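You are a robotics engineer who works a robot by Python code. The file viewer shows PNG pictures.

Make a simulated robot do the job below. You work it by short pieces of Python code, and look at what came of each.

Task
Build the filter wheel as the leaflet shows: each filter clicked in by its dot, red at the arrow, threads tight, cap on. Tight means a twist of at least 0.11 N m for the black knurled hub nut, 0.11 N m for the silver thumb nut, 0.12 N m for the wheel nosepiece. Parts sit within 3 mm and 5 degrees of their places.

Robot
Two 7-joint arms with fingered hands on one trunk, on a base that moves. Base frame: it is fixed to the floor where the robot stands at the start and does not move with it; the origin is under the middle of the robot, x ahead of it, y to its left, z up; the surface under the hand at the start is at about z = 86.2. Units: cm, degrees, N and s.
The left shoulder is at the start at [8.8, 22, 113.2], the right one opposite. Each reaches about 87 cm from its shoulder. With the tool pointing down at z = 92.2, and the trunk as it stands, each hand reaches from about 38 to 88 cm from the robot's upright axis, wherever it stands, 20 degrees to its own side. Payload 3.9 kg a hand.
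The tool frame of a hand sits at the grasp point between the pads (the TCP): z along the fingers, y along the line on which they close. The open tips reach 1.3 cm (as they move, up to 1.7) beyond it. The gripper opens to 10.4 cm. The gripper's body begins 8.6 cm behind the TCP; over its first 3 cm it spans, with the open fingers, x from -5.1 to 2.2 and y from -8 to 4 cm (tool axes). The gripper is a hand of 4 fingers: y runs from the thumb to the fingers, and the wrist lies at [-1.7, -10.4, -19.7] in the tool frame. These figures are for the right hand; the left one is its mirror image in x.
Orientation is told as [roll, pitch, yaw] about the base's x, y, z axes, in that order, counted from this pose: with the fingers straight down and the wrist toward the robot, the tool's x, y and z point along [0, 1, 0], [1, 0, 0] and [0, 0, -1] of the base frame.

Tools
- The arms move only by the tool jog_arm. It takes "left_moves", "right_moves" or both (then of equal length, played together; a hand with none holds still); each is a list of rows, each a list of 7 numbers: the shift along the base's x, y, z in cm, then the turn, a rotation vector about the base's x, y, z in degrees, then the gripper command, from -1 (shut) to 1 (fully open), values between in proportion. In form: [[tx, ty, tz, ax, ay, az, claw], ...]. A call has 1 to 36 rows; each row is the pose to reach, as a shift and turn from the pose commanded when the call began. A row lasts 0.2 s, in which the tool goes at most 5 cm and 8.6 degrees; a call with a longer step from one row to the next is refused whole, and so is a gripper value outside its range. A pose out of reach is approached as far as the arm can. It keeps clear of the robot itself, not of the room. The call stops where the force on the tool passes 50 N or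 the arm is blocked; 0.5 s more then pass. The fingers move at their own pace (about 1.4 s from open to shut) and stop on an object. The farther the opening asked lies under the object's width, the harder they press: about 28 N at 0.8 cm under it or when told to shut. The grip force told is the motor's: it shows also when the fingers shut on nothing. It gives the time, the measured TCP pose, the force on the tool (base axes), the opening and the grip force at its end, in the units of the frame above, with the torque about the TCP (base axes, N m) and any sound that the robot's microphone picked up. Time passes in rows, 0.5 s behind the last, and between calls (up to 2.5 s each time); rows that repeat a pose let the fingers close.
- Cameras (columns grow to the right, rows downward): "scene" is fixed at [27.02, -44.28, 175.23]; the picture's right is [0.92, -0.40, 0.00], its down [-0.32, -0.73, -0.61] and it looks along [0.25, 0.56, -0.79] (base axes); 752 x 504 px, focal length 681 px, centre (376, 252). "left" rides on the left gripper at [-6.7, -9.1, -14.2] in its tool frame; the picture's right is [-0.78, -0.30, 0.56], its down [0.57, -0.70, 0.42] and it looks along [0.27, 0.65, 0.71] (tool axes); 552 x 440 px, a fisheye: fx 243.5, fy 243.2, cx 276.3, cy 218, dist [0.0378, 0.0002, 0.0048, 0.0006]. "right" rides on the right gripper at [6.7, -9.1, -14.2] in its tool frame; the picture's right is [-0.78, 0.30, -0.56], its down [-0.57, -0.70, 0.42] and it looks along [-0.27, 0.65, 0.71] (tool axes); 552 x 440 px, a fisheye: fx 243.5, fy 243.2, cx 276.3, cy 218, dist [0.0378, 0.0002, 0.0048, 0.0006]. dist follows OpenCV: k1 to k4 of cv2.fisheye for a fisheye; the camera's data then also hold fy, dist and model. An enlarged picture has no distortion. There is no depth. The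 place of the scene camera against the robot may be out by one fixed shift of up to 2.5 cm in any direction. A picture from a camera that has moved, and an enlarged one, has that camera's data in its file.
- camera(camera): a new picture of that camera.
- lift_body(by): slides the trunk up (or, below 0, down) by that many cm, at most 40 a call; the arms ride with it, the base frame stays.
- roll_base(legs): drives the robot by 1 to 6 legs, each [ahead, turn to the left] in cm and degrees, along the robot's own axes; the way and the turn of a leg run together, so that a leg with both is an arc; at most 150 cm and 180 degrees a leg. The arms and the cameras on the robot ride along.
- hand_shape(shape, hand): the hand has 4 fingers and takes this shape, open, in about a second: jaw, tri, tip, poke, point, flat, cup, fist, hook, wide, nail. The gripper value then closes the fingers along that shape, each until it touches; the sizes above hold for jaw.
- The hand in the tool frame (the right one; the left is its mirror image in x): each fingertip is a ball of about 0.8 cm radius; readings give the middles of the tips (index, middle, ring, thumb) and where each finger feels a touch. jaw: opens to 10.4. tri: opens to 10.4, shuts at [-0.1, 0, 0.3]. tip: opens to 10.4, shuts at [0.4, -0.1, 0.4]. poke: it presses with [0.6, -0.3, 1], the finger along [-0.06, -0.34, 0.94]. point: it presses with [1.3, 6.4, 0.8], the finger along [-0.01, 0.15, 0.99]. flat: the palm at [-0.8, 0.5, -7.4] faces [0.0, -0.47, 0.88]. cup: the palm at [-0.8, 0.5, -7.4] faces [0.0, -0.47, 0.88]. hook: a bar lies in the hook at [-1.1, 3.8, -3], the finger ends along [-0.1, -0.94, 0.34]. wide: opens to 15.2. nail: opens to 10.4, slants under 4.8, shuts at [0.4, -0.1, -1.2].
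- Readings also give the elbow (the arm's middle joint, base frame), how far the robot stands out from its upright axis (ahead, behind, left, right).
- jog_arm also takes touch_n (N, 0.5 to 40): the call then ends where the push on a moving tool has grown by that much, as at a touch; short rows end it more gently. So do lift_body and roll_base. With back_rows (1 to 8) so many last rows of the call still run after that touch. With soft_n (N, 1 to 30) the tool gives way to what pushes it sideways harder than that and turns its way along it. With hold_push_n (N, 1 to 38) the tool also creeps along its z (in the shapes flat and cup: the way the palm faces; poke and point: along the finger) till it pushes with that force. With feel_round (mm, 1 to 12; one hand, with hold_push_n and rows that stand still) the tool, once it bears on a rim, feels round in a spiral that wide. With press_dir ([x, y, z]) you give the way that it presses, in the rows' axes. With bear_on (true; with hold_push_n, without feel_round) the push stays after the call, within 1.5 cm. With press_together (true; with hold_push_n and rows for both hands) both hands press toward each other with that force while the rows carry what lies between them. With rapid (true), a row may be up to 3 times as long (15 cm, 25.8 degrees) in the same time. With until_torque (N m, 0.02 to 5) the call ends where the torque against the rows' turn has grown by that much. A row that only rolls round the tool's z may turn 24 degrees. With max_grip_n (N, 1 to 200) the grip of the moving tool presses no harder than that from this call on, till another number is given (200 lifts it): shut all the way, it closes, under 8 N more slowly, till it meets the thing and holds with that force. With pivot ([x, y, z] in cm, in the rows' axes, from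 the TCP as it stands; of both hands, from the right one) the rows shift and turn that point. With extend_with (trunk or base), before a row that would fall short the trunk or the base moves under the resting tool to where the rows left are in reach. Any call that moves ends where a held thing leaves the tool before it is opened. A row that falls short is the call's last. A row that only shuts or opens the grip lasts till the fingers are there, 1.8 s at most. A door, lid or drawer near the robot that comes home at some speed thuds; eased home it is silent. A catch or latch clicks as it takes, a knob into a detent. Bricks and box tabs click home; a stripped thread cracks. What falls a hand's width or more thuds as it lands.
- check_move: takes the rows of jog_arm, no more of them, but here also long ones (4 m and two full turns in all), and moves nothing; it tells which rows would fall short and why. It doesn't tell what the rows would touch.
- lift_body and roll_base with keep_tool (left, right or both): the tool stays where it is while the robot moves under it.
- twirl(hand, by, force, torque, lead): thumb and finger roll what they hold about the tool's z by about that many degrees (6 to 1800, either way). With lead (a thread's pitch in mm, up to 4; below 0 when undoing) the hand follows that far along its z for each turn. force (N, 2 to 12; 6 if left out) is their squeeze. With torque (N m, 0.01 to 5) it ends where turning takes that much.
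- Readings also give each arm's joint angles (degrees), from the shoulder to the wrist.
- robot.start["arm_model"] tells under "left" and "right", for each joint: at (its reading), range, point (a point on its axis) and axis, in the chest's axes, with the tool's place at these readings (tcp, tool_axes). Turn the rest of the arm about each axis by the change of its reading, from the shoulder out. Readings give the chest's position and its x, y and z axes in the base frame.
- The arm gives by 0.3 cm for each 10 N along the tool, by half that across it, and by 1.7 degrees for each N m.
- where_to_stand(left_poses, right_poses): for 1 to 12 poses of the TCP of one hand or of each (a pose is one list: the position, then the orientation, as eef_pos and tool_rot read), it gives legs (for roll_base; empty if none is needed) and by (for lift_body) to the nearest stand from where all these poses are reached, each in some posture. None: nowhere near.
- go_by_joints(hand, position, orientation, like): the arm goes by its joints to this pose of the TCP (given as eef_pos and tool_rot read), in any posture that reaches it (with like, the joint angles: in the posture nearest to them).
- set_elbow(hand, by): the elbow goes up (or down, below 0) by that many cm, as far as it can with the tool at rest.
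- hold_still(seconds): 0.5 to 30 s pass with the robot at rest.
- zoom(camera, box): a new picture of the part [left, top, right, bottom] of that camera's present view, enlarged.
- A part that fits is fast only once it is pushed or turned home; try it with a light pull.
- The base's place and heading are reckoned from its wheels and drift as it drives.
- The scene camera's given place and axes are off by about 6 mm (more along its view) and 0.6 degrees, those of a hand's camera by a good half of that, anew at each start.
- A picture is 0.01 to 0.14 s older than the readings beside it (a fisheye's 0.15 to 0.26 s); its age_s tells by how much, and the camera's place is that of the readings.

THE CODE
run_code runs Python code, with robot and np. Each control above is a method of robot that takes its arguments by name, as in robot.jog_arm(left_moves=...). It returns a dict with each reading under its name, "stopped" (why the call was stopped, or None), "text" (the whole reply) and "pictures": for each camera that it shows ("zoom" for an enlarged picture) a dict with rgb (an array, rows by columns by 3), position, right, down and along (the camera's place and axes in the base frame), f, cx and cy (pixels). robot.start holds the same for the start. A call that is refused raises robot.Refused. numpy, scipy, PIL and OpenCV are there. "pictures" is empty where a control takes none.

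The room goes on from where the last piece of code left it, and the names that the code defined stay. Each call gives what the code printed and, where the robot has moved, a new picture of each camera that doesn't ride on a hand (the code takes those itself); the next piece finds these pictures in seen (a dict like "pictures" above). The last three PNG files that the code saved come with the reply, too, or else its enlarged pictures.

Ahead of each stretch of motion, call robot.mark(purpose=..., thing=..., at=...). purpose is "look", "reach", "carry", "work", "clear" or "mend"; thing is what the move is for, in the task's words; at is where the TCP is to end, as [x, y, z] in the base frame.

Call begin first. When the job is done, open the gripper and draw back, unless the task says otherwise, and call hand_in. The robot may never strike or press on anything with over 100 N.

Request:
begin()

```text
The code runs in /workdir/runs/start0.
time_s: 0.0
left_eef_pos: [54.61, 26.33, 119.47]
left_tool_rot: [0.0, 0.1, 0.0]
left_ft_force: [-0.8, 0.7, -1.0]
left_torque: [0.03, 0.02, 0.01]
left_gripper_width: 10.4
left_gripper_force: 0.0
left_shape: jaw
left_fingertips: [[-1.21, 5.97, 0.29], [1.08, 5.9, 0.39], [3.45, 5.98, -0.04], [-0.09, -5.99, 0.12]]
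left_joint angles: [60.1, 59.6, -8.4, 113.5, 66.1, -115.2, 42.8]
left_elbow: [29.26, 42.93, 110.91]
right_eef_pos: [52.76, -29.78, 113.8]
right_tool_rot: [0.0, 0.0, 0.1]
right_ft_force: [0.0, 1.0, 0.8]
right_torque: [-0.02, 0.02, 0.0]
right_gripper_width: 10.38
right_gripper_force: 0.1
right_shape: jaw
right_fingertips: [[1.28, 5.87, 0.34], [-1.08, 5.95, 0.42], [-3.41, 5.92, 0.05], [-0.05, -6.01, 0.1]]
right_joint angles: [54.3, 93.0, -21.7, 101.6, -91.2, 84.1, -154.0]
right_elbow: [17.07, -49.07, 118.83]
trunk travel left (down, up): [-57.5, 36.5]
robot x, y, heading: [-0.19, -0.14, 0.1]
stands out: [62.4, 23.5, 50.8, 55.8]
chest position: [0.06, 0.03, 112.26]
chest axes: [[1.0, 0.0, -0.0002], [0.0, 1.0, 0.0], [0.0002, 0.0, 1.0]]
at 0 s; pictures: scene
```

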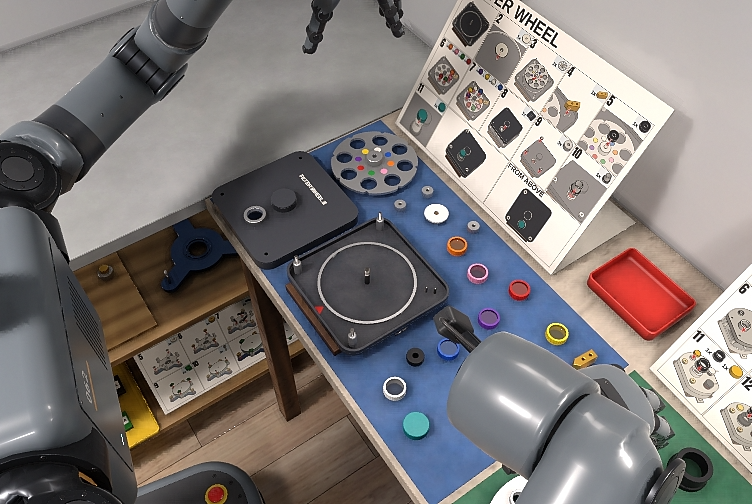

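```python
from PIL import Image
import os, json
print(robot.start.keys())
def save(p, name):
    Image.fromarray(np.asarray(p['rgb']).astype(np.uint8)).save(name)
def zoom(cam, box, name=None):
    r = robot.zoom(camera=cam, box=box)
    p = r['pictures']['zoom']
    if name: save(p,name)
    return p
p = zoom('scene',[400,0,560,130],'a.png'); print(p['rgb'].shape, {k:v for k,v in p.items() if k!='rgb'})
p = zoom('scene',[510,50,680,200],'b.png')
p = zoom('scene',[420,110,610,270],'c.png')
print(robot.start['arm_model'])
print({k:v for k,v in robot.start['pictures']['scene'].items() if k!='rgb'})
```

```text
dict_keys(['stopped', 'text', 'time_s', 'left_eef_pos', 'left_tool_rot', 'left_ft_force', 'left_torque', 'left_gripper_width', 'left_gripper_force', 'left_shape', 'left_fingertips', 'left_joint angles', 'left_elbow', 'right_eef_pos', 'right_tool_rot', 'right_ft_force', 'right_torque', 'right_gripper_width', 'right_gripper_force', 'right_shape', 'right_fingertips', 'right_joint angles', 'right_elbow', 'trunk travel left (down, up)', 'robot x, y, heading', 'stands out', 'chest position', 'chest axes', 'pictures', 'arm_model'])
(504, 752, 3) {'position': array([ 27.02, -44.28, 175.23]), 'right': array([ 0.9152, -0.403 ,  0.    ]), 'down': array([-0.3197, -0.7259, -0.609 ]), 'along': array([ 0.2455,  0.5574, -0.7932]), 'f': 2640.1, 'cx': -27.2, 'cy': 977.0, 'age_s': 0.094}
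{'left': {'at': [60.07, 59.62, -8.44, 113.54, 66.09, -115.17, 42.82], 'range': [[-66.0, 170.0], [-23.0, 147.0], [-147.0, 147.0], [2.0, 144.0], [-164.0, 164.0], [-115.0, 115.0], [-172.0, 172.0]], 'point': [[6.98, 15.36, 0.01], [8.76, 22.0, 0.99], [14.31, 28.54, -0.33], [28.98, 42.77, -1.21], [34.42, 37.72, 7.32], [44.15, 27.99, 26.96], [47.46, 27.99, 22.56]], 'axis': [[0.0001, -0.9553, -0.2955], [0.4989, -0.2561, 0.828], [-0.6396, -0.7534, 0.1523], [0.5053, -0.5615, -0.6553], [-0.2756, 0.6146, -0.7391], [-0.5428, -0.7341, -0.408], [-0.6008, -0.0001, 0.7994]], 'slides': [False, False, False, False, False, False, False], 'tcp': [54.57, 26.31, 7.29], 'tool_axes': [[-0.0008, 1.0, -0.0005], [1.0, 0.0008, -0.0012], [-0.0012, -0.0005, -1.0]]}, 'right': {'at': [54.35, 93.02, -21.67, 101.56, -91.16, 84.05, -154.0], 'range': [[-66.0, 170.0], [-23.0, 147.0], [-147.0, 147.0], [2.0, 144.0], [-164.0, 164.0], [-115.0, 115.0], [-172.0, 172.0]], 'point': [[6.98, -15.35, 0.01], [8.65, -22.05, 0.83], [10.37, -30.45, 2.13], [16.88, -49.31, 6.65], [26.42, -47.23, 12.35], [42.24, -31.57, 21.28], [45.55, -31.57, 16.89]], 'axis': [[-0.0001, -0.9553, 0.2955], [-0.5827, -0.2402, -0.7764], [0.1988, -0.9684, 0.1503], [-0.5171, 0.0266, 0.8555], [0.7758, 0.4368, 0.4553], [-0.351, 0.8984, -0.2638], [0.6018, 0.0006, -0.7986]], 'slides': [False, False, False, False, False, False, False], 'tcp': [52.68, -29.88, 1.62], 'tool_axes': [[-0.0011, 1.0, 0.0], [1.0, 0.0011, 0.0], [0.0, 0.0, -1.0]]}}
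{'position': array([ 27.02, -44.28, 175.23]), 'right': array([ 0.9152, -0.403 ,  0.    ]), 'down': array([-0.3197, -0.7259, -0.609 ]), 'along': array([ 0.2455,  0.5574, -0.7932]), 'f': 681.0, 'cx': 376.0, 'cy': 252.0, 'age_s': 0.094}
at 0 s; pictures: a.png, b.png, c.png
```

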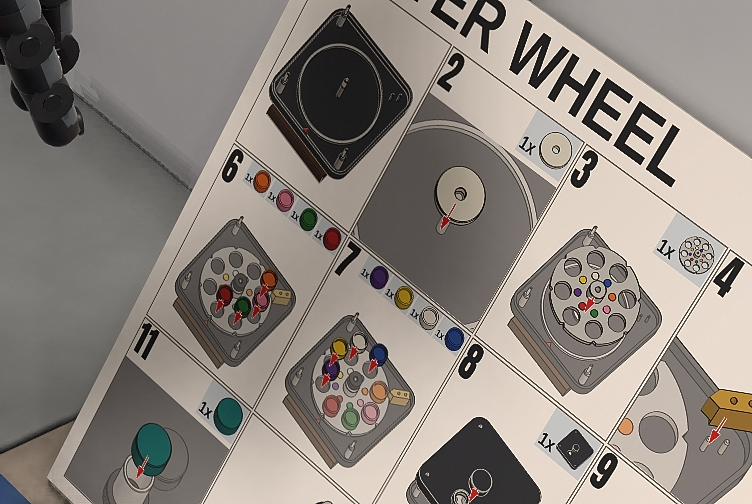

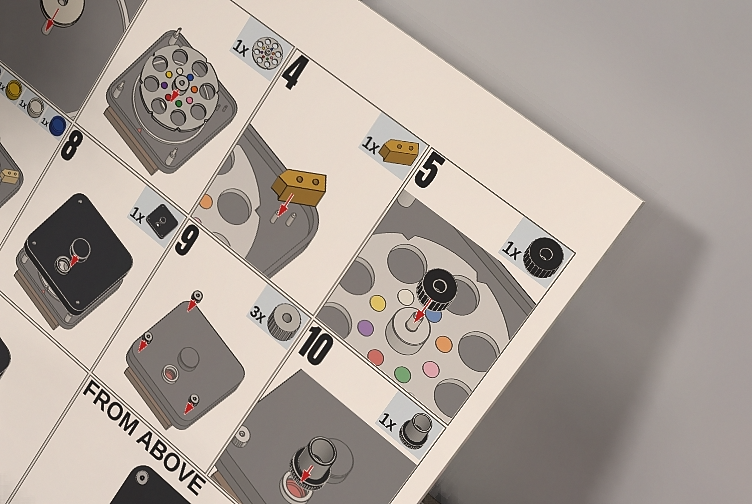

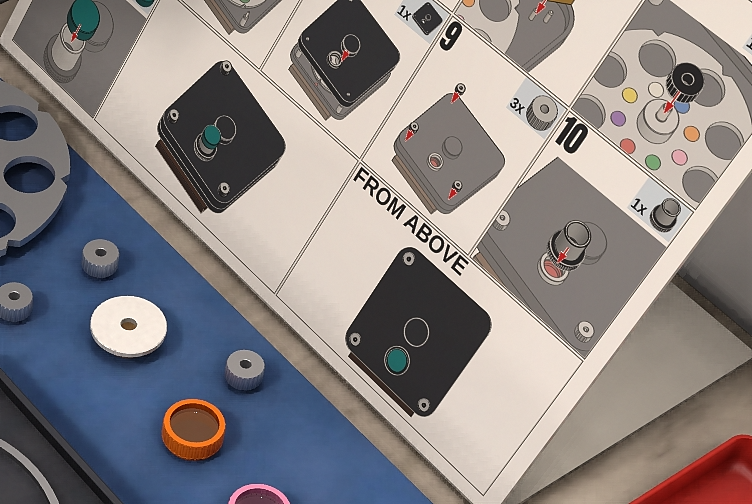

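```python
p = zoom('scene',[440,0,565,84],'a.png')
p = zoom('scene',[420,35,545,119],'b.png')
p = zoom('scene',[535,75,660,159],'c.png')
```

```text
at 0 s; pictures: a.png, b.png, c.png
```

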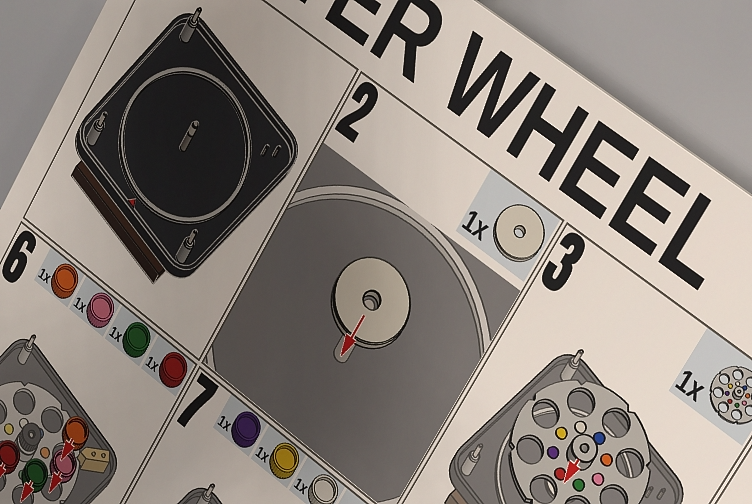

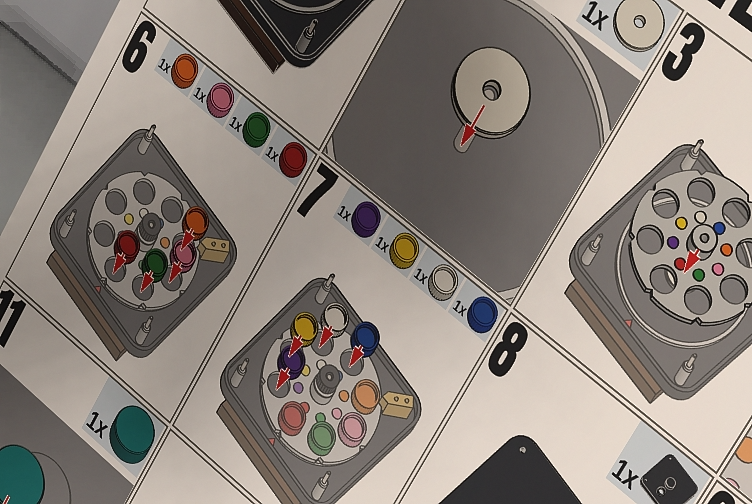

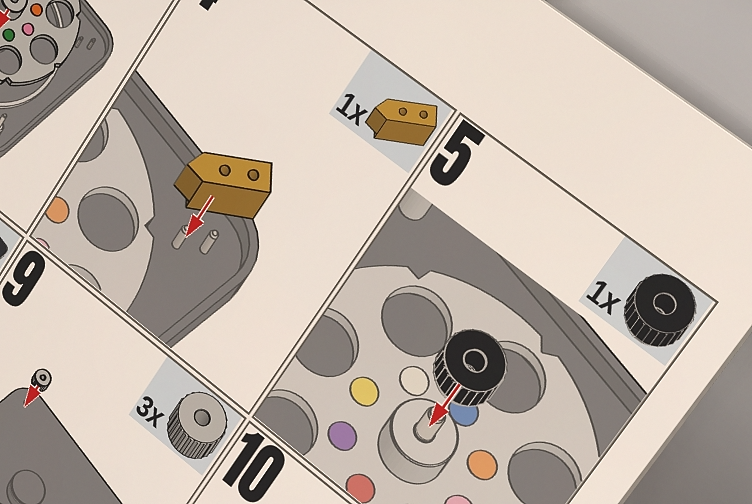

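```python
p = zoom('scene',[310,115,440,205],'a.png')
p = zoom('scene',[270,205,470,365],'b.png')
p = zoom('scene',[200,140,380,275],'c.png')
```

```text
at 0 s; pictures: a.png, b.png, c.png
```

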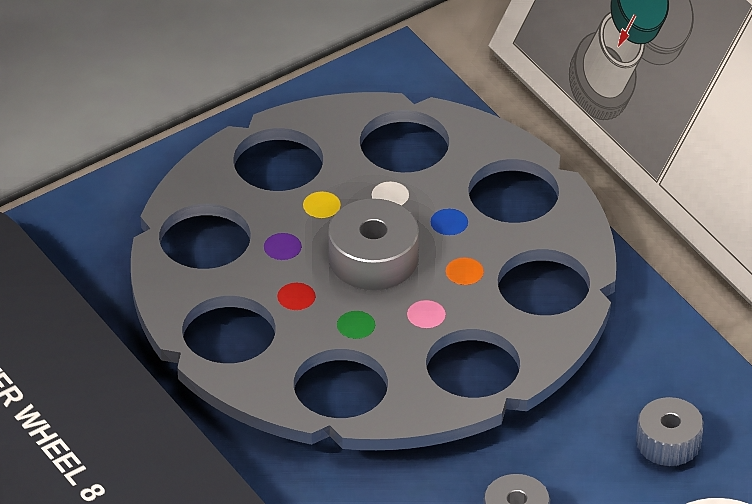

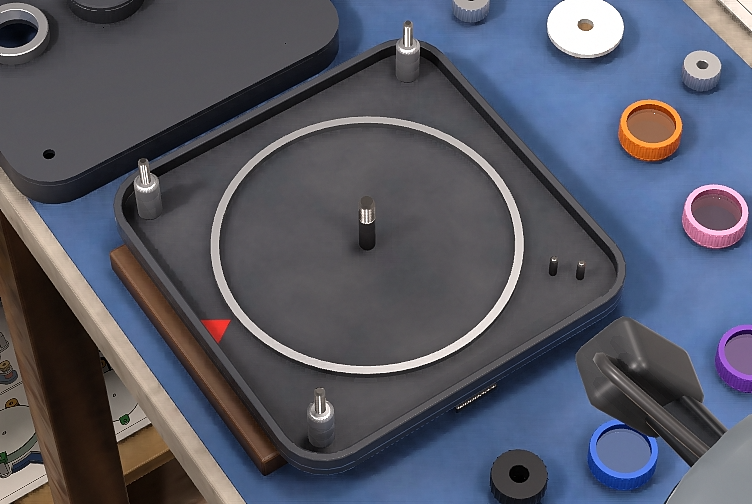

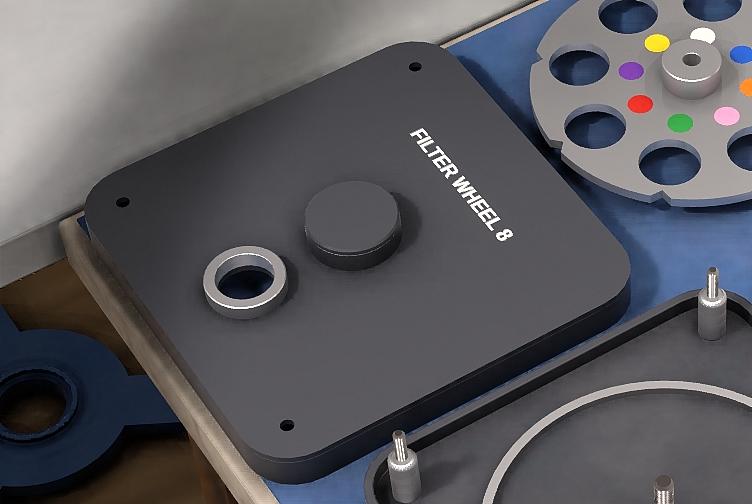

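```python
p = zoom('scene',[360,300,620,470],'a.png')
pl = robot.camera(camera='left')['pictures']['left']; save(pl,'b.png')
pr = robot.camera(camera='right')['pictures']['right']; save(pr,'c.png')
print({k:v for k,v in pl.items() if k!='rgb'})
print({k:v for k,v in pr.items() if k!='rgb'})
```

```text
{'position': array([ 45.73,  19.58, 133.63]), 'right': array([-0.2966, -0.7759, -0.5568]), 'down': array([-0.7024,  0.5722, -0.4232]), 'along': array([ 0.647 ,  0.2656, -0.7147]), 'f': 243.5, 'cx': 276.3, 'cy': 218.0, 'fy': 243.2, 'dist': array([0.0378, 0.0002, 0.0048, 0.0006]), 'model': 'fisheye', 'age_s': 0.165}
{'position': array([ 43.7 , -23.17, 128.04]), 'right': array([ 0.2957, -0.7758,  0.5573]), 'down': array([-0.7015, -0.5724, -0.4247]), 'along': array([ 0.6485, -0.2654, -0.7135]), 'f': 243.5, 'cx': 276.3, 'cy': 218.0, 'fy': 243.2, 'dist': array([0.0378, 0.0002, 0.0048, 0.0006]), 'model': 'fisheye', 'age_s': 0.206}
at 0 s; pictures: a.png, b.png, c.png
```

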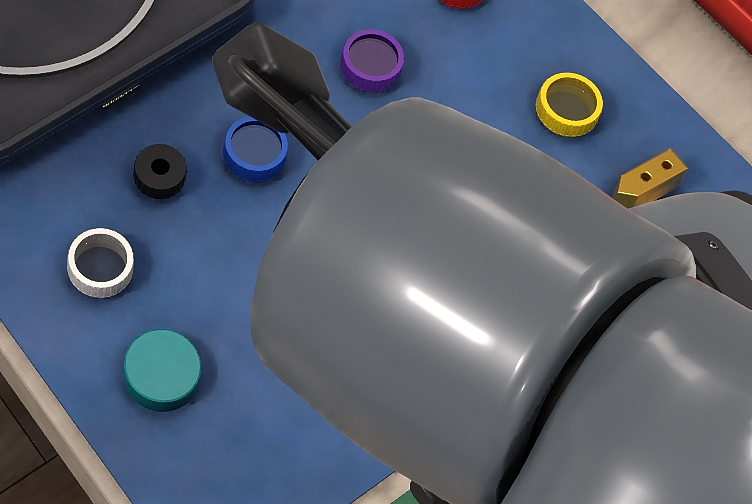

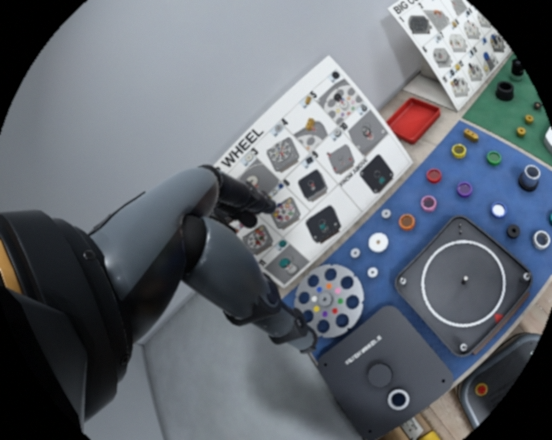

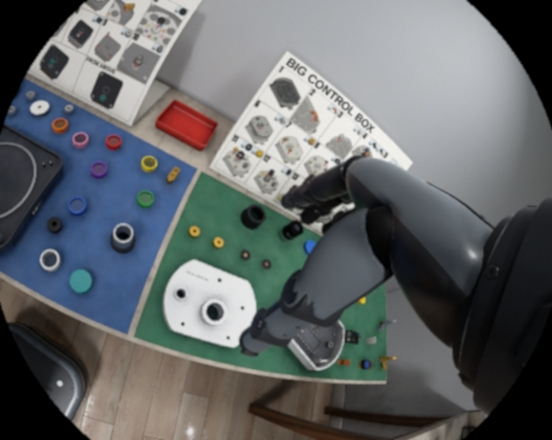

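```python
import cv2, pickle
def meta(p): return {k:(np.round(v,4).tolist() if hasattr(v,'shape') else v) for k,v in p.items() if k!='rgb'}
L1 = zoom('left',[385,200,552,365],'a.png'); print(L1['rgb'].shape, meta(L1))
L2 = zoom('left',[280,250,460,440],'b.png'); print(meta(L2))
R1 = zoom('right',[0,100,200,310],'c.png'); print(meta(R1))
```

```text
(552, 552, 3) {'position': [45.73, 19.58, 133.63], 'right': [-0.2966, -0.7759, -0.5568], 'down': [-0.7024, 0.5722, -0.4232], 'along': [0.647, 0.2656, -0.7147], 'f': 243.6, 'cx': 29.4, 'cy': 29.4, 'age_s': 0.165}
{'position': [45.73, 19.58, 133.63], 'right': [-0.2966, -0.7759, -0.5568], 'down': [-0.7024, 0.5722, -0.4232], 'along': [0.647, 0.2656, -0.7147], 'f': 379.4, 'cx': 24.1, 'cy': -50.2, 'age_s': 0.165}
{'position': [43.7, -23.17, 128.04], 'right': [0.2957, -0.7758, 0.5573], 'down': [-0.7015, -0.5724, -0.4247], 'along': [0.6485, -0.2654, -0.7135], 'f': 128.7, 'cx': 275.8, 'cy': 275.8, 'age_s': 0.206}
at 0 s; pictures: a.png, b.png, c.png
```

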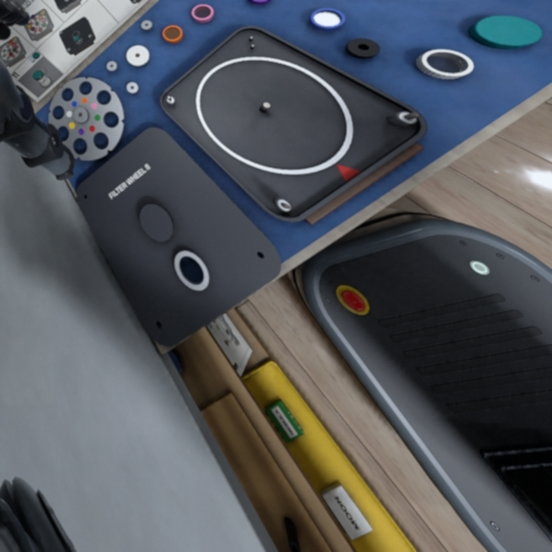

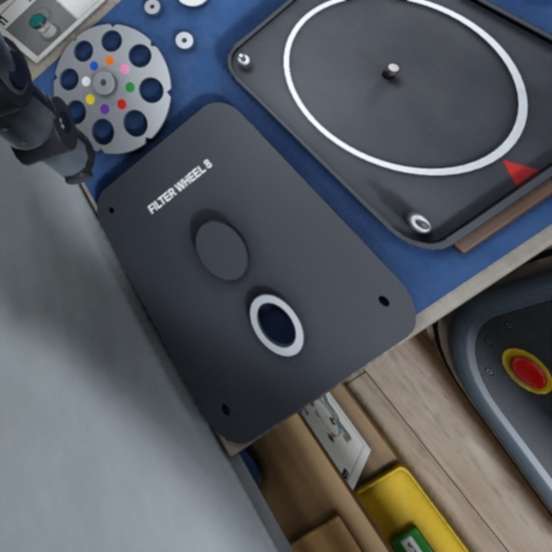

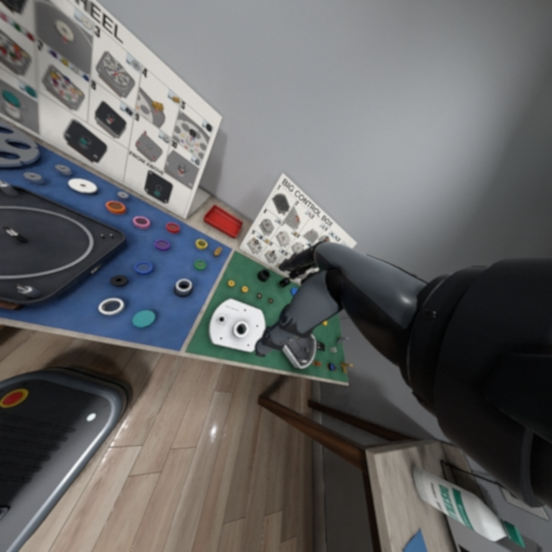

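```python
helpers = r'''
import numpy as np, cv2
from PIL import Image
from scipy.spatial.transform import Rotation as Rot
from scipy.optimize import least_squares
def axes(p): return np.array([p['right'],p['down'],p['along']],float)
def proj(p, X):
    X=np.asarray(X,float); c=(X-np.asarray(p['position'],float))@axes(p).T
    if p.get('model')=='fisheye':
        r=np.hypot(c[...,0],c[...,1])+1e-12; th=np.arctan2(r,c[...,2]); k=p['dist']
        td=th*(1+k[0]*th**2+k[1]*th**4+k[2]*th**6+k[3]*th**8)
        return np.stack([p['cx']+p['f']*td*c[...,0]/r, p['cy']+p['fy']*td*c[...,1]/r],-1)
    return np.stack([p['cx']+p['f']*c[...,0]/c[...,2], p['cy']+p.get('fy',p['f'])*c[...,1]/c[...,2]],-1)
def ray(p, uv):
    uv=np.asarray(uv,float)
    x=(uv[...,0]-p['cx'])/p['f']; y=(uv[...,1]-p['cy'])/p.get('fy',p['f'])
    if p.get('model')=='fisheye':
        td=np.hypot(x,y)+1e-12; th=td.copy(); k=p['dist']
        for _ in range(30):
            th=td/(1+k[0]*th**2+k[1]*th**4+k[2]*th**6+k[3]*th**8)
        c=np.stack([np.sin(th)*x/td,np.sin(th)*y/td,np.cos(th)],-1)
    else:
        c=np.stack([x,y,np.ones_like(x)],-1)
    d=c@np.linalg.inv(axes(p)).T
    return d/np.linalg.norm(d,axis=-1,keepdims=True)
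def onz(p, uv, z):
    d=ray(p,uv); o=np.asarray(p['position'],float)
    return o+d*((z-o[2])/d[...,2])[...,None]
def tri(obs):
    A=np.zeros((3,3)); b=np.zeros(3)
    for p,uv in obs:
        d=ray(p,uv); M=np.eye(3)-np.outer(d,d); A+=M; b+=M@np.asarray(p['position'],float)
    X=np.linalg.solve(A,b)
    return X,[float(np.linalg.norm(np.cross(X-p['position'],ray(p,uv)))) for p,uv in obs]
def ortho(p, x0,x1,y0,y1,z,s=20,grid=0):
    # up = +x, left = +y
    H=int(round((x1-x0)*s)); W=int(round((y1-y0)*s))
    xs=x1-(np.arange(H))/s; ys=y1-(np.arange(W))/s
    X=np.stack([np.repeat(xs[:,None],W,1),np.repeat(ys[None,:],H,0),np.full((H,W),z)],-1)
    uv=proj(p,X).astype(np.float32)
    im=cv2.remap(np.asarray(p['rgb']).astype(np.uint8),uv[...,0],uv[...,1],cv2.INTER_CUBIC)
    if grid:
        im=im.copy(); ov=im.copy()
        for x in np.arange(np.ceil(x0/grid)*grid,x1,grid):
            v=int(round((x1-x)*s)); cv2.line(ov,(0,v),(W,v),(255,255,0),1); cv2.putText(im,'%g'%x,(2,v-2),0,0.4,(0,255,0),1)
        for y in np.arange(np.ceil(y0/grid)*grid,y1,grid):
            u=int(round((y1-y)*s)); cv2.line(ov,(u,0),(u,H),(255,255,0),1); cv2.putText(im,'%g'%y,(u+2,10),0,0.4,(0,255,0),1)
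        im=cv2.addWeighted(im,0.75,ov,0.25,0)
    return im
def sv(im,name): Image.fromarray(np.asarray(im).astype(np.uint8)).save(name)
'''
open('helpers.py','w').write(helpers); exec(helpers)
S0 = robot.start['pictures']['scene']
sv(ortho(S0,30,80,-35,35,86.8,14,5),'a.png')
sv(ortho(pl,30,80,-35,35,86.8,14,5),'b.png')
sv(ortho(pr,30,80,-35,35,86.8,14,5),'c.png')
```

```text
at 0 s; pictures: a.png, b.png, c.png
```

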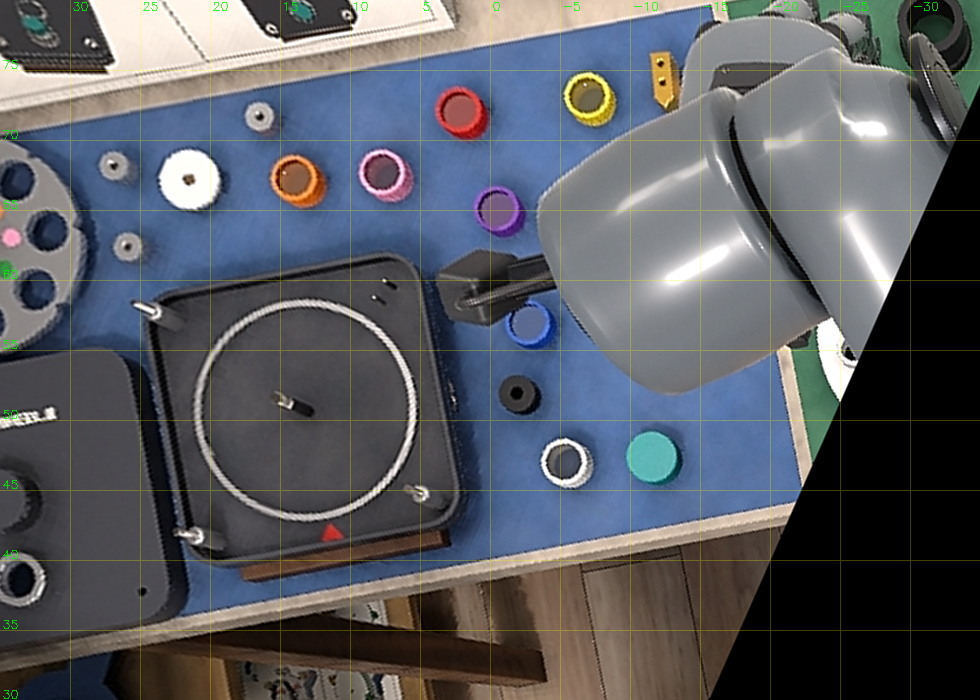

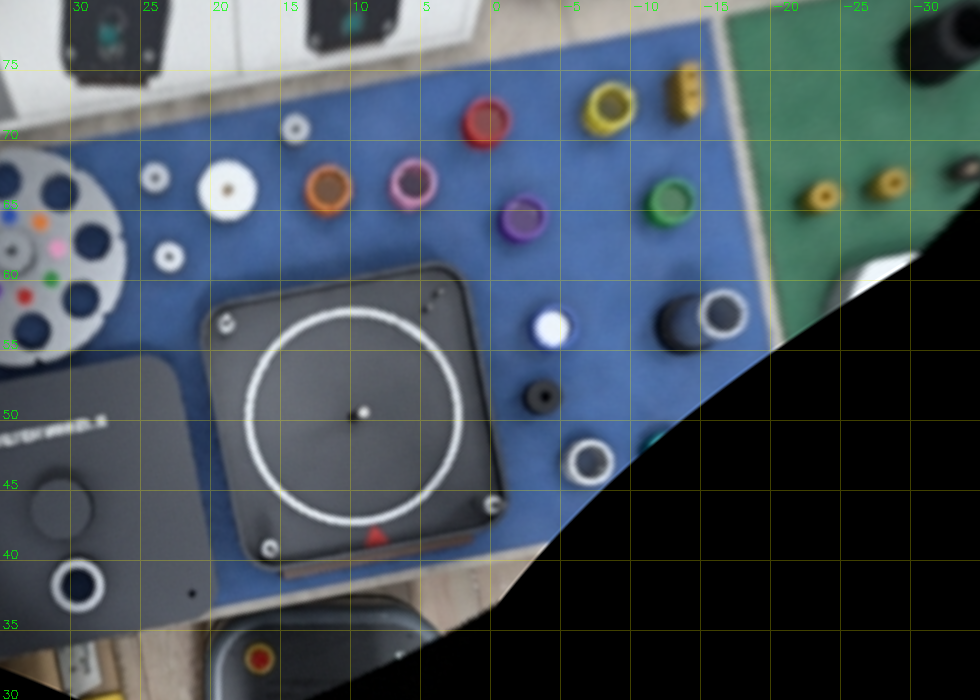

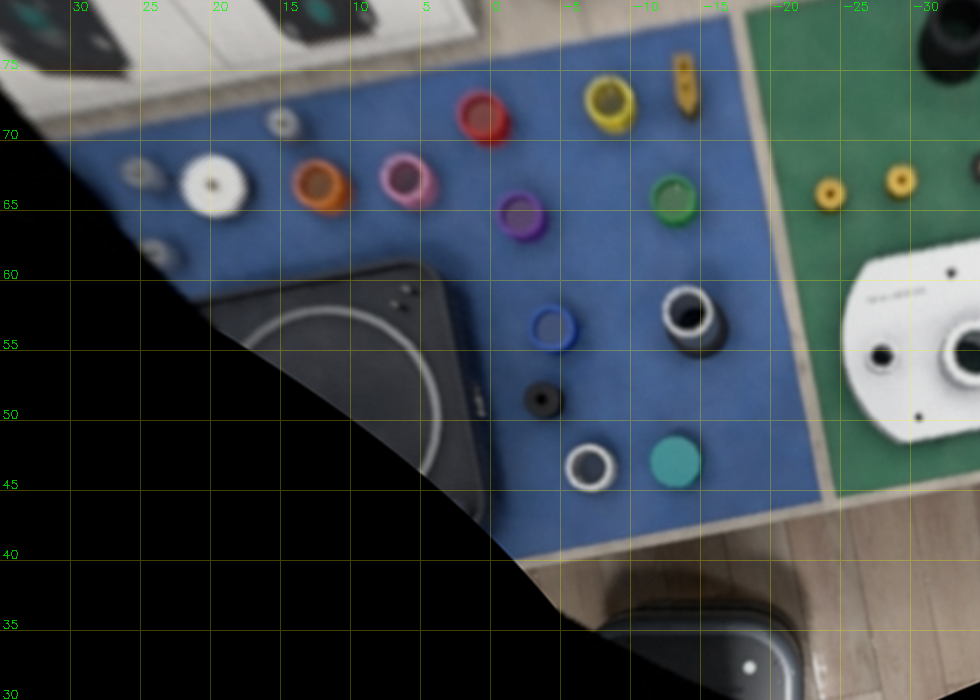

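```python
p = zoom('left',[300,275,350,325],'a.png'); print(p['rgb'].shape, meta(p))
p = zoom('left',[440,255,490,305],'b.png'); print(meta(p))
p = zoom('right',[100,205,150,255],'c.png'); print(meta(p))
```

```text
(552, 552, 3) {'position': [45.73, 19.58, 133.63], 'right': [-0.2966, -0.7759, -0.5568], 'down': [-0.7024, 0.5722, -0.4232], 'along': [0.647, 0.2656, -0.7147], 'f': 2059.2, 'cx': -166.8, 'cy': -465.2, 'age_s': 0.165}
{'position': [45.73, 19.58, 133.63], 'right': [-0.2966, -0.7759, -0.5568], 'down': [-0.7024, 0.5722, -0.4232], 'along': [0.647, 0.2656, -0.7147], 'f': 1310.2, 'cx': -1027.3, 'cy': -162.2, 'age_s': 0.165}
{'position': [43.7, -23.17, 128.04], 'right': [0.2957, -0.7758, 0.5573], 'down': [-0.7015, -0.5724, -0.4247], 'along': [0.6485, -0.2654, -0.7135], 'f': 1825.0, 'cx': 1582.0, 'cy': 167.8, 'age_s': 0.206}
at 0 s; pictures: a.png, b.png, c.png
```

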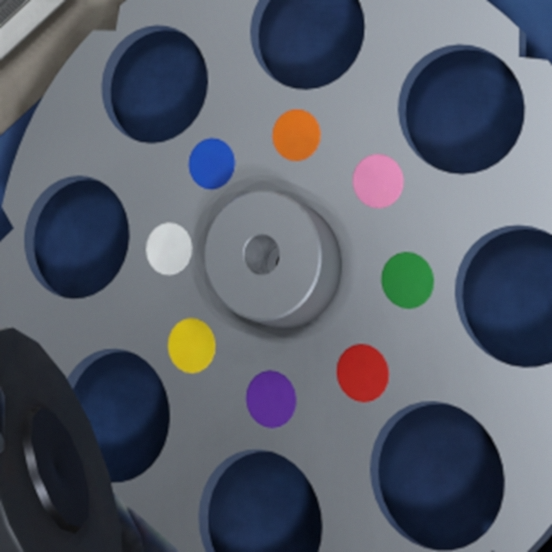

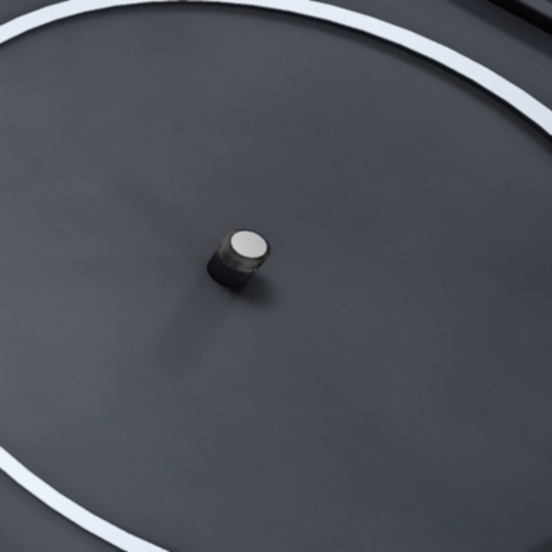

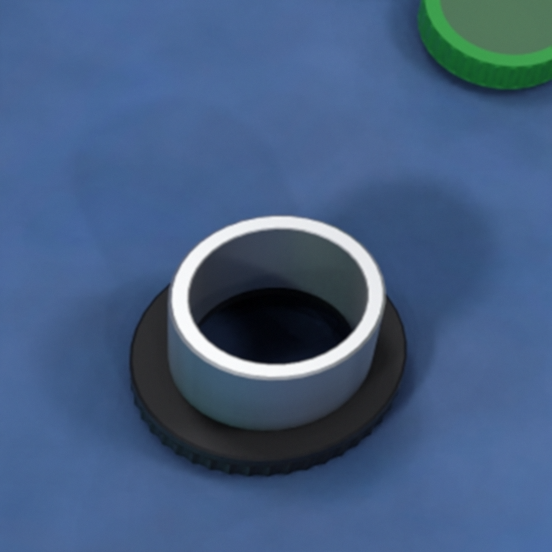

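```python
helpers2 = r'''
SIZE={'scene':(752,504),'left':(552,440),'right':(552,440)}
def full(cam):
    p=robot.camera(camera=cam)['pictures'][cam]; p=dict(p); p['cam']=cam; return p
def look(pf, X, half):
    """enlarged picture of camera pf['cam'] around X (+-half cm); None if out of view"""
    cam=pf['cam']; X=np.asarray(X,float)
    d=X-pf['position']; d=d/np.linalg.norm(d)
    a=np.cross(d,[0.3,0.2,1.0]); a/=np.linalg.norm(a); b=np.cross(d,a)
    t=np.linspace(0,2*np.pi,24)[:,None]
    uv=proj(pf,X+half*(np.cos(t)*a+np.sin(t)*b)); c=proj(pf,X)
    W,H=SIZE[cam]
    if not(0<c[0]<W and 0<c[1]<H): return None
    box=[max(0,int(np.floor(uv[:,0].min()))),max(0,int(np.floor(uv[:,1].min()))),min(W,int(np.ceil(uv[:,0].max()))),min(H,int(np.ceil(uv[:,1].max())))]
    try: p=dict(robot.zoom(camera=cam,box=box)['pictures']['zoom'])
    except robot.Refused as e:
        print('zoom refused',cam,box,e); return None
    p['cam']=cam
    return p
def crop(p,X,half,n=240,label=None):
    if p is None: return np.zeros((n,n,3),np.uint8)
    s=n/(2*half); im=ortho(p,X[0]-half,X[0]+half,X[1]-half,X[1]+half,X[2],s).copy()
    if label: cv2.putText(im,label,(3,12),0,0.45,(0,255,0),1)
    return im
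def sheet(ims,cols):
    h=max(i.shape[0] for i in ims); w=max(i.shape[1] for i in ims)
    rows=(len(ims)+cols-1)//cols; out=np.zeros((rows*h,cols*w,3),np.uint8)
    for k,i in enumerate(ims):
        out[(k//cols)*h:(k//cols)*h+i.shape[0],(k%cols)*w:(k%cols)*w+i.shape[1]]=i
    return out
'''
open('helpers2.py','w').write(helpers2); exec(helpers2)
F0={c:full(c) for c in ['scene','left','right']}
init={'washer':(66.5,19.0,87.0),'nutA':(67.3,24.0,87.6),'nutB':(61.6,23.0,87.6),'nutC':(70.8,14.0,87.6),
'orange':(66.4,11.6,87.5),'pink':(66.8,5.6,87.5),'red':(71.2,0.3,87.5),'purple':(64.3,-2.3,87.5),'yellow':(72.2,-8.6,87.5),
'green':(65.4,-13,87.5),'blue':(56.5,-4.5,87.5),'white':(46.8,-7.2,87.5),'hubnut':(51.5,-3.8,87.5),'cap':(47,-13.2,87.5),'nose':(57,-14.5,90),'brass':(73.6,-14,87.5)}
SOFF=np.array([0.6,2.0,0])
Z0={}
ims=[]
for n,X in init.items():
    X=np.array(X)
    for c in F0:
        Xc=X+(SOFF if c=='scene' else 0)
        Z0[n,c]=look(F0[c],Xc,3.5)
        ims.append(crop(Z0[n,c],Xc,3,200,n+' '+c))
sv(sheet(ims[:24],6),'a.png'); sv(sheet(ims[24:],6),'b.png')
```

```text
at 0 s; pictures: a.png, b.png
```

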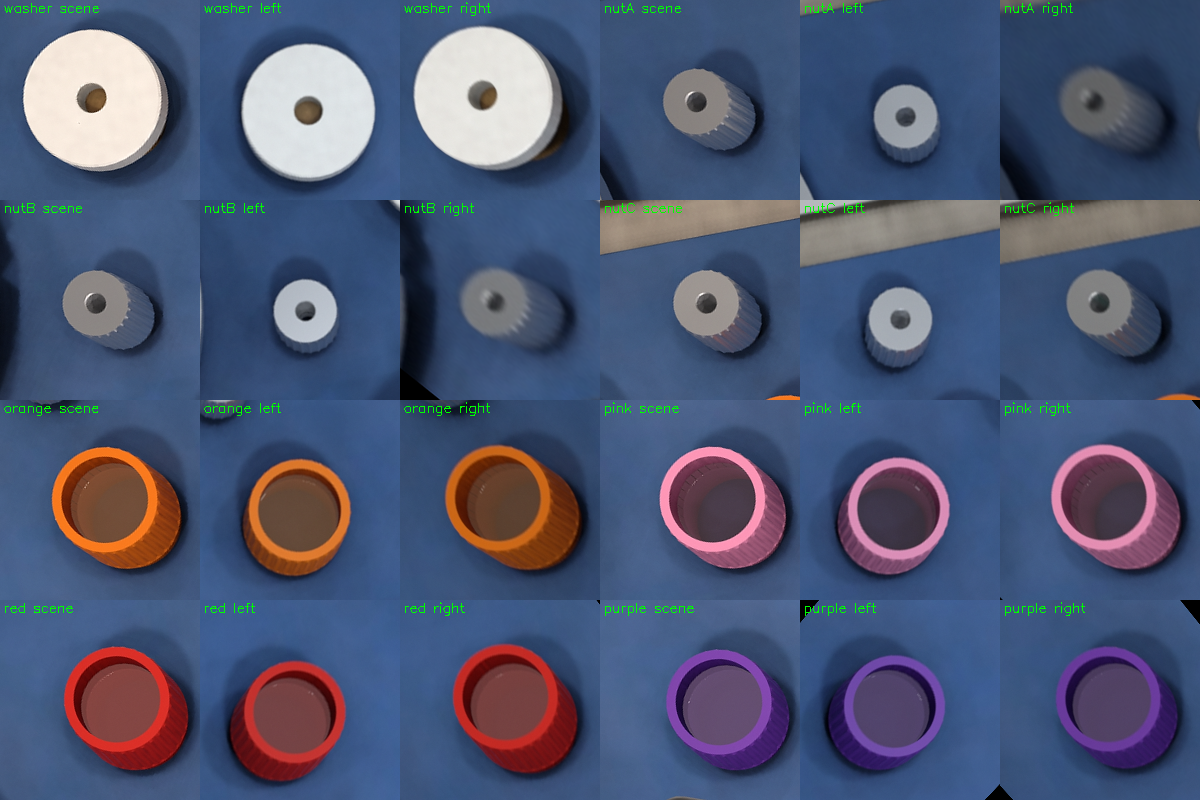

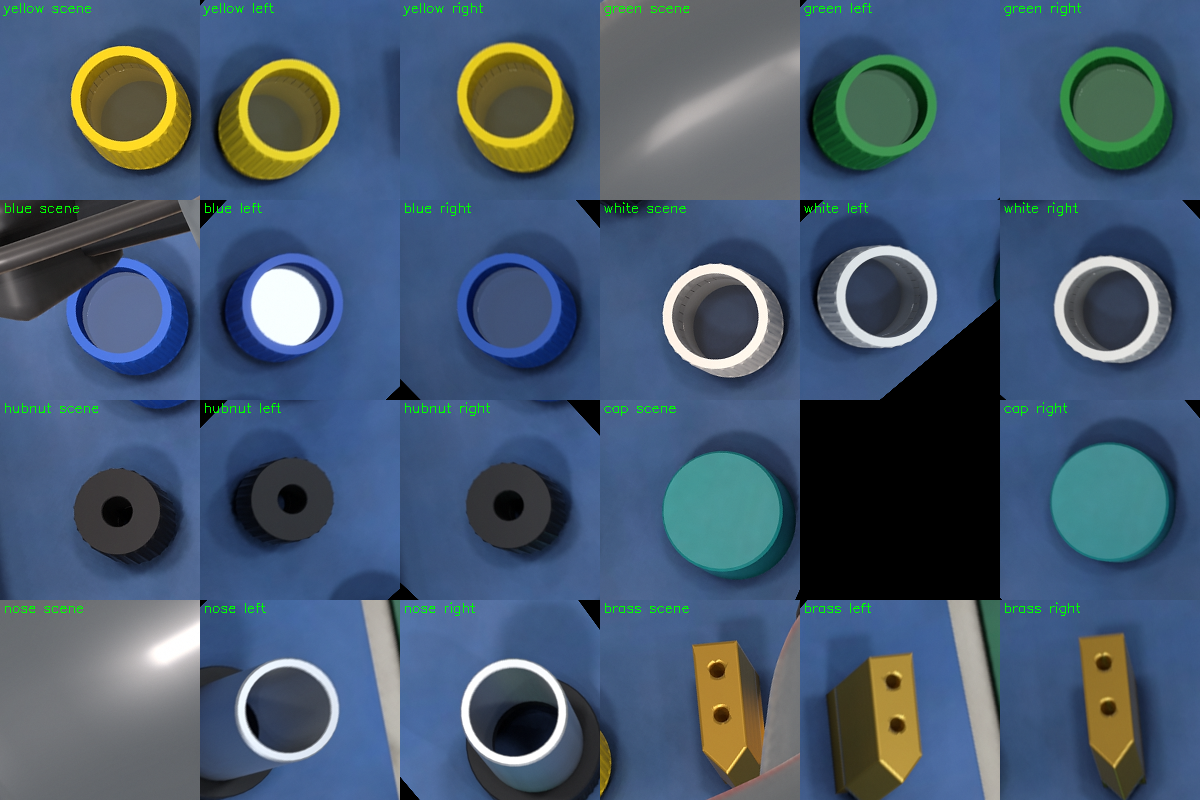

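```python
helpers3 = r'''
from scipy.ndimage import map_coordinates, gaussian_filter, gaussian_filter1d
def sample(p,X):
    uv=proj(p,X); im=p.setdefault('_f',np.asarray(p['rgb']).astype(np.float32))
    return np.stack([map_coordinates(im[...,k],[uv[...,1],uv[...,0]],order=1,mode='nearest') for k in range(3)],-1)
def edgepts(p,C,r,w,arc=(0,360),n=120,sign=0):
    a=np.radians(np.linspace(arc[0],arc[1],n,endpoint=False)); m=41
    rr=np.linspace(r-w,r+w,m)
    X=np.stack([C[0]+rr[None]*np.cos(a)[:,None],C[1]+rr[None]*np.sin(a)[:,None],np.full((n,m),C[2])],-1)
    v=sample(p,X); v=gaussian_filter1d(v,1.2,axis=1,mode='nearest'); g=np.gradient(v,axis=1)
    if sign: g=np.clip(sign*g.sum(-1),0,None)
    else: g=np.linalg.norm(g,axis=-1)
    k=g[:,1:-1].argmax(1)+1; i=np.arange(n)
    den=g[i,k-1]-2*g[i,k]+g[i,k+1]; off=np.where(den<-1e-9,0.5*(g[i,k-1]-g[i,k+1])/np.where(den<-1e-9,den,-1),0); off=np.clip(off,-1,1)
    R=rr[k]+off*(rr[1]-rr[0])
    return np.stack([C[0]+R*np.cos(a),C[1]+R*np.sin(a)],-1), g[i,k]
def fitc(p,C,r,w=0.12,arc=(0,360),search=0.0,sign=0,fixr=False,rs=0.06):
    C=np.array(C,float)
    if search>0:
        s=60.; half=r+search+0.3
        im=ortho(p,C[0]-half,C[0]+half,C[1]-half,C[1]+half,C[2],s).astype(np.float32)
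        im=gaussian_filter(im,(1.2,1.2,0)); gv,gu=np.gradient(im,axis=(0,1))
        a=np.radians(np.linspace(arc[0],arc[1],72,endpoint=False)); best=None
        d=np.arange(-search,search+1e-6,0.025)
        DX,DY=np.meshgrid(d,d,indexing='ij')
        for R in ([r] if fixr else np.arange(r-rs,r+rs+1e-6,0.02)):
            v=np.clip(np.round((half-(DX[...,None]+R*np.cos(a)))*s).astype(int),0,im.shape[0]-1); u=np.clip(np.round((half-(DY[...,None]+R*np.sin(a)))*s).astype(int),0,im.shape[1]-1)
            g=-(gv[v,u]*np.cos(a)[:,None]+gu[v,u]*np.sin(a)[:,None])
            g=np.clip(sign*g.sum(-1),0,None) if sign else np.linalg.norm(g,axis=-1)
            sc=np.sqrt(g).mean(-1); k=np.unravel_index(sc.argmax(),sc.shape)
            if best is None or sc[k]>best[0]: best=(sc[k],DX[k],DY[k],R)
        C[0]+=best[1]; C[1]+=best[2]; r=best[3]; w=min(w,0.07)
    for ww in (w,min(w,0.06)):
        P,g=edgepts(p,C,r,ww,arc,sign=sign); wt=np.sqrt(np.clip(g/np.median(g+1e-9),0,1))
        if fixr:
            f=lambda q: wt*(np.hypot(P[:,0]-q[0],P[:,1]-q[1])-r); q=least_squares(f,C[:2],loss='cauchy',f_scale=0.01).x
        else:
            f=lambda q: wt*(np.hypot(P[:,0]-q[0],P[:,1]-q[1])-q[2]); q=least_squares(f,[C[0],C[1],r],loss='cauchy',f_scale=0.01).x; r=q[2]
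        C[:2]=q[:2]
    return C,float(r),float(np.median(np.abs(f(q))))
def drawc(im,X,half,C,r,col=(255,0,0)):
    s=im.shape[0]/(2*half)
    for a in np.radians(np.arange(0,360,10)):
        u=(X[1]+half-(C[1]+r*np.sin(a)))*s; v=(X[0]+half-(C[0]+r*np.cos(a)))*s
        if 0<=round(u)<im.shape[1] and 0<=round(v)<im.shape[0]: cv2.circle(im,(int(round(u)),int(round(v))),1,col,-1)
    return im
'''
open('helpers3.py','w').write(helpers3); exec(helpers3)
rad={'washer':2.0,'nutA':0.95,'nutB':0.95,'nutC':0.95,'hubnut':1.25,'cap':1.75,'nose':1.55}
for n in ['orange','pink','red','purple','yellow','green','blue','white']: rad[n]=1.27
skip={('green','scene'),('nose','scene'),('cap','left'),('blue','left'),('nutA','right'),('nutB','right')}
OBS={}
ims=[]
for n,X in init.items():
    if n=='brass': continue
    for c in F0:
        Xc=np.array(X)+(SOFF if c=='scene' else 0)
        p=Z0[n,c]
        im=crop(p,Xc,3,200,n+' '+c)
        if (n,c) not in skip and p is not None:
            sg=-1 if n in('washer','nose') else 0
            if n in('orange','pink','red','purple','yellow','green','blue','white'):
                C,r,e=fitc(p,Xc,1.55,search=0.9,rs=0.08)
            else: C,r,e=fitc(p,Xc,rad[n],search=0.9,rs=0.1,sign=sg)
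            OBS[n,c]=(p,C,r); drawc(im,Xc,3,C,r)
            print(n,c,C.round(2),round(r,3),round(e,4))
        ims.append(im)
sv(sheet(ims[:24],6),'a.png'); sv(sheet(ims[24:],6),'b.png')
```

```text
washer scene [67.16 21.24 87.  ] 2.068 0.0033
washer left [66.19 18.77 87.  ] 2.003 0.0041
washer right [66.64 19.52 87.  ] 2.075 0.0071
nutA scene [67.86 26.14 87.6 ] 0.982 0.0044
nutA left [66.82 23.85 87.6 ] 0.95 0.0035
nutB scene [62.12 25.16 87.6 ] 0.98 0.0035
nutB left [61.29 22.85 87.6 ] 0.948 0.0024
nutC scene [71.33 15.83 87.6 ] 0.98 0.0031
nutC left [70.24 14.   87.6 ] 0.949 0.004
nutC right [70.74 14.04 87.6 ] 0.977 0.0059
orange scene [67.02 13.48 87.5 ] 1.579 0.003
orange left [66.11 11.62 87.5 ] 1.526 0.004
orange right [66.47 11.68 87.5 ] 1.577 0.0054
pink scene [67.44  7.24 87.5 ] 1.578 0.0025
pink left [66.56  5.65 87.5 ] 1.524 0.0031
pink right [66.9  5.5 87.5] 1.575 0.0046
red scene [71.84  1.81 87.5 ] 1.577 0.0028
red left [70.85  0.47 87.5 ] 1.524 0.0054
red right [71.31  0.15 87.5 ] 1.574 0.004
purple scene [64.85 -0.85 87.5 ] 1.576 0.0025
purple left [64.13 -2.12 87.5 ] 1.517 0.0039
purple right [64.34 -2.53 87.5 ] 1.567 0.0044
yellow scene [72.86 -7.29 87.5 ] 1.577 0.0031
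yellow left [71.92 -8.26 87.5 ] 1.523 0.0051
yellow right [72.36 -8.88 87.5 ] 1.577 0.0046
green left [ 65.25 -12.58  87.5 ] 1.517 0.0046
green right [ 65.44 -13.35  87.5 ] 1.569 0.0037
blue scene [56.81 -3.06 87.5 ] 1.575 0.0027
blue right [56.35 -4.76 87.5 ] 1.563 0.0026
white scene [46.92 -5.64 87.5 ] 1.579 0.0029
white left [46.92 -6.79 87.5 ] 1.511 0.004
white right [46.56 -7.37 87.5 ] 1.565 0.0045
hubnut scene [51.77 -2.29 87.5 ] 1.288 0.0034
hubnut left [51.54 -3.56 87.5 ] 1.238 0.0053
hubnut right [51.35 -4.04 87.5 ] 1.277 0.0057
cap scene [ 47.29 -11.83  87.5 ] 1.739 0.0017
cap right [ 46.97 -13.45  87.5 ] 1.715 0.0027
nose left [ 56.72 -14.14  90.  ] 1.52 0.0046
nose right [ 56.66 -14.89  90.  ] 1.574 0.0023
at 0 s; pictures: a.png, b.png
```

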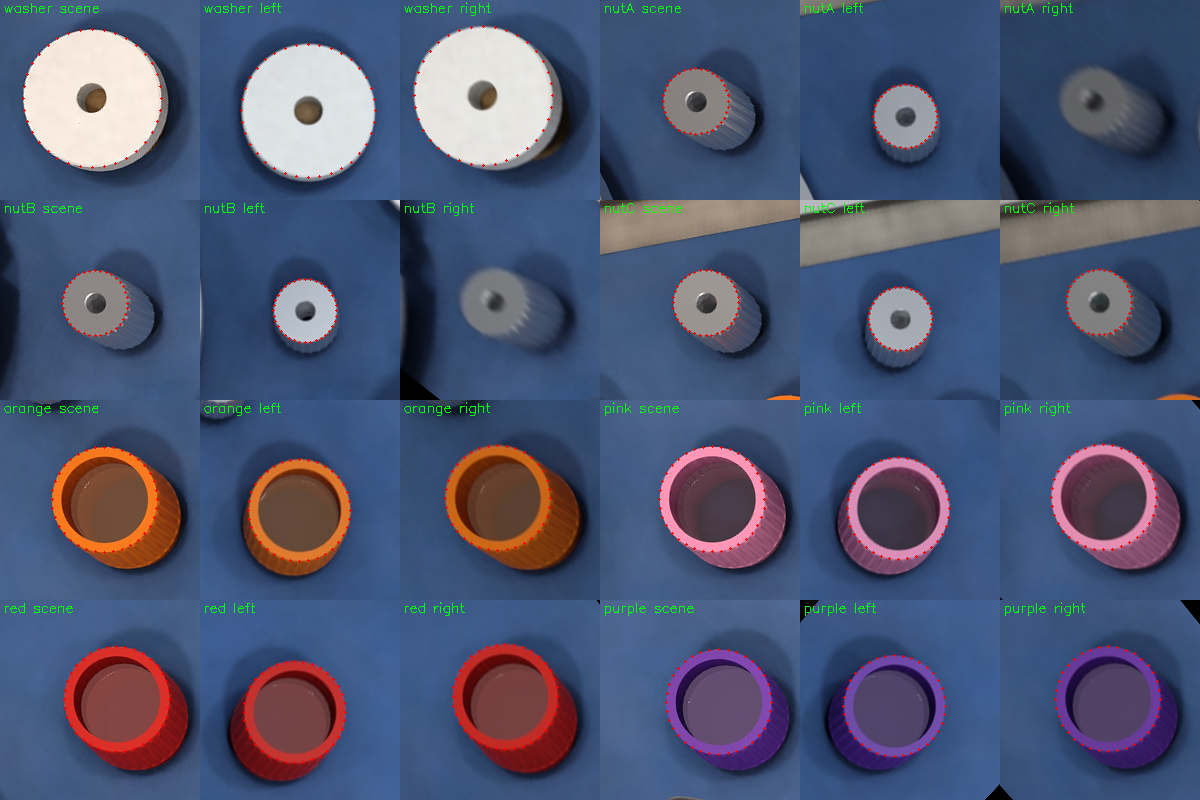

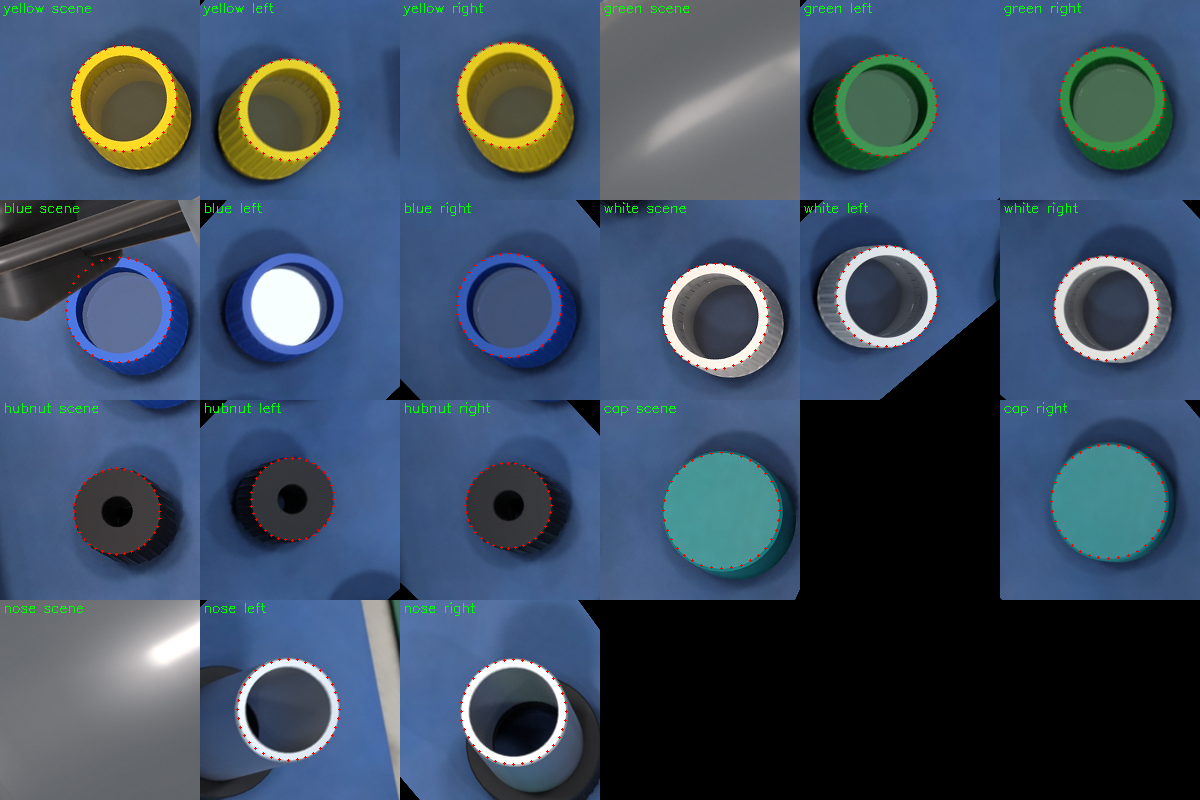

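```python
big={'housing':((50.4,10.2,88.0),12.5),'wheel':((62,34.2,87.5),9),'cover':((43.5,30.7,87.5),12.5)}
ims=[]
for n,(X,h) in big.items():
    X=np.array(X); ims=[]
    for c in ['scene','left']:
        Xc=X+(SOFF if c=='scene' else 0)
        Z0[n,c]=look(F0[c],Xc,h)
        ims.append(ortho(Z0[n,c],Xc[0]-h,Xc[0]+h,Xc[1]-h,Xc[1]+h,Xc[2],600/(2*h),2))
    sv(sheet(ims,2),n+'.png')
```

```text
at 0 s; pictures: housing.png, wheel.png, cover.png
```

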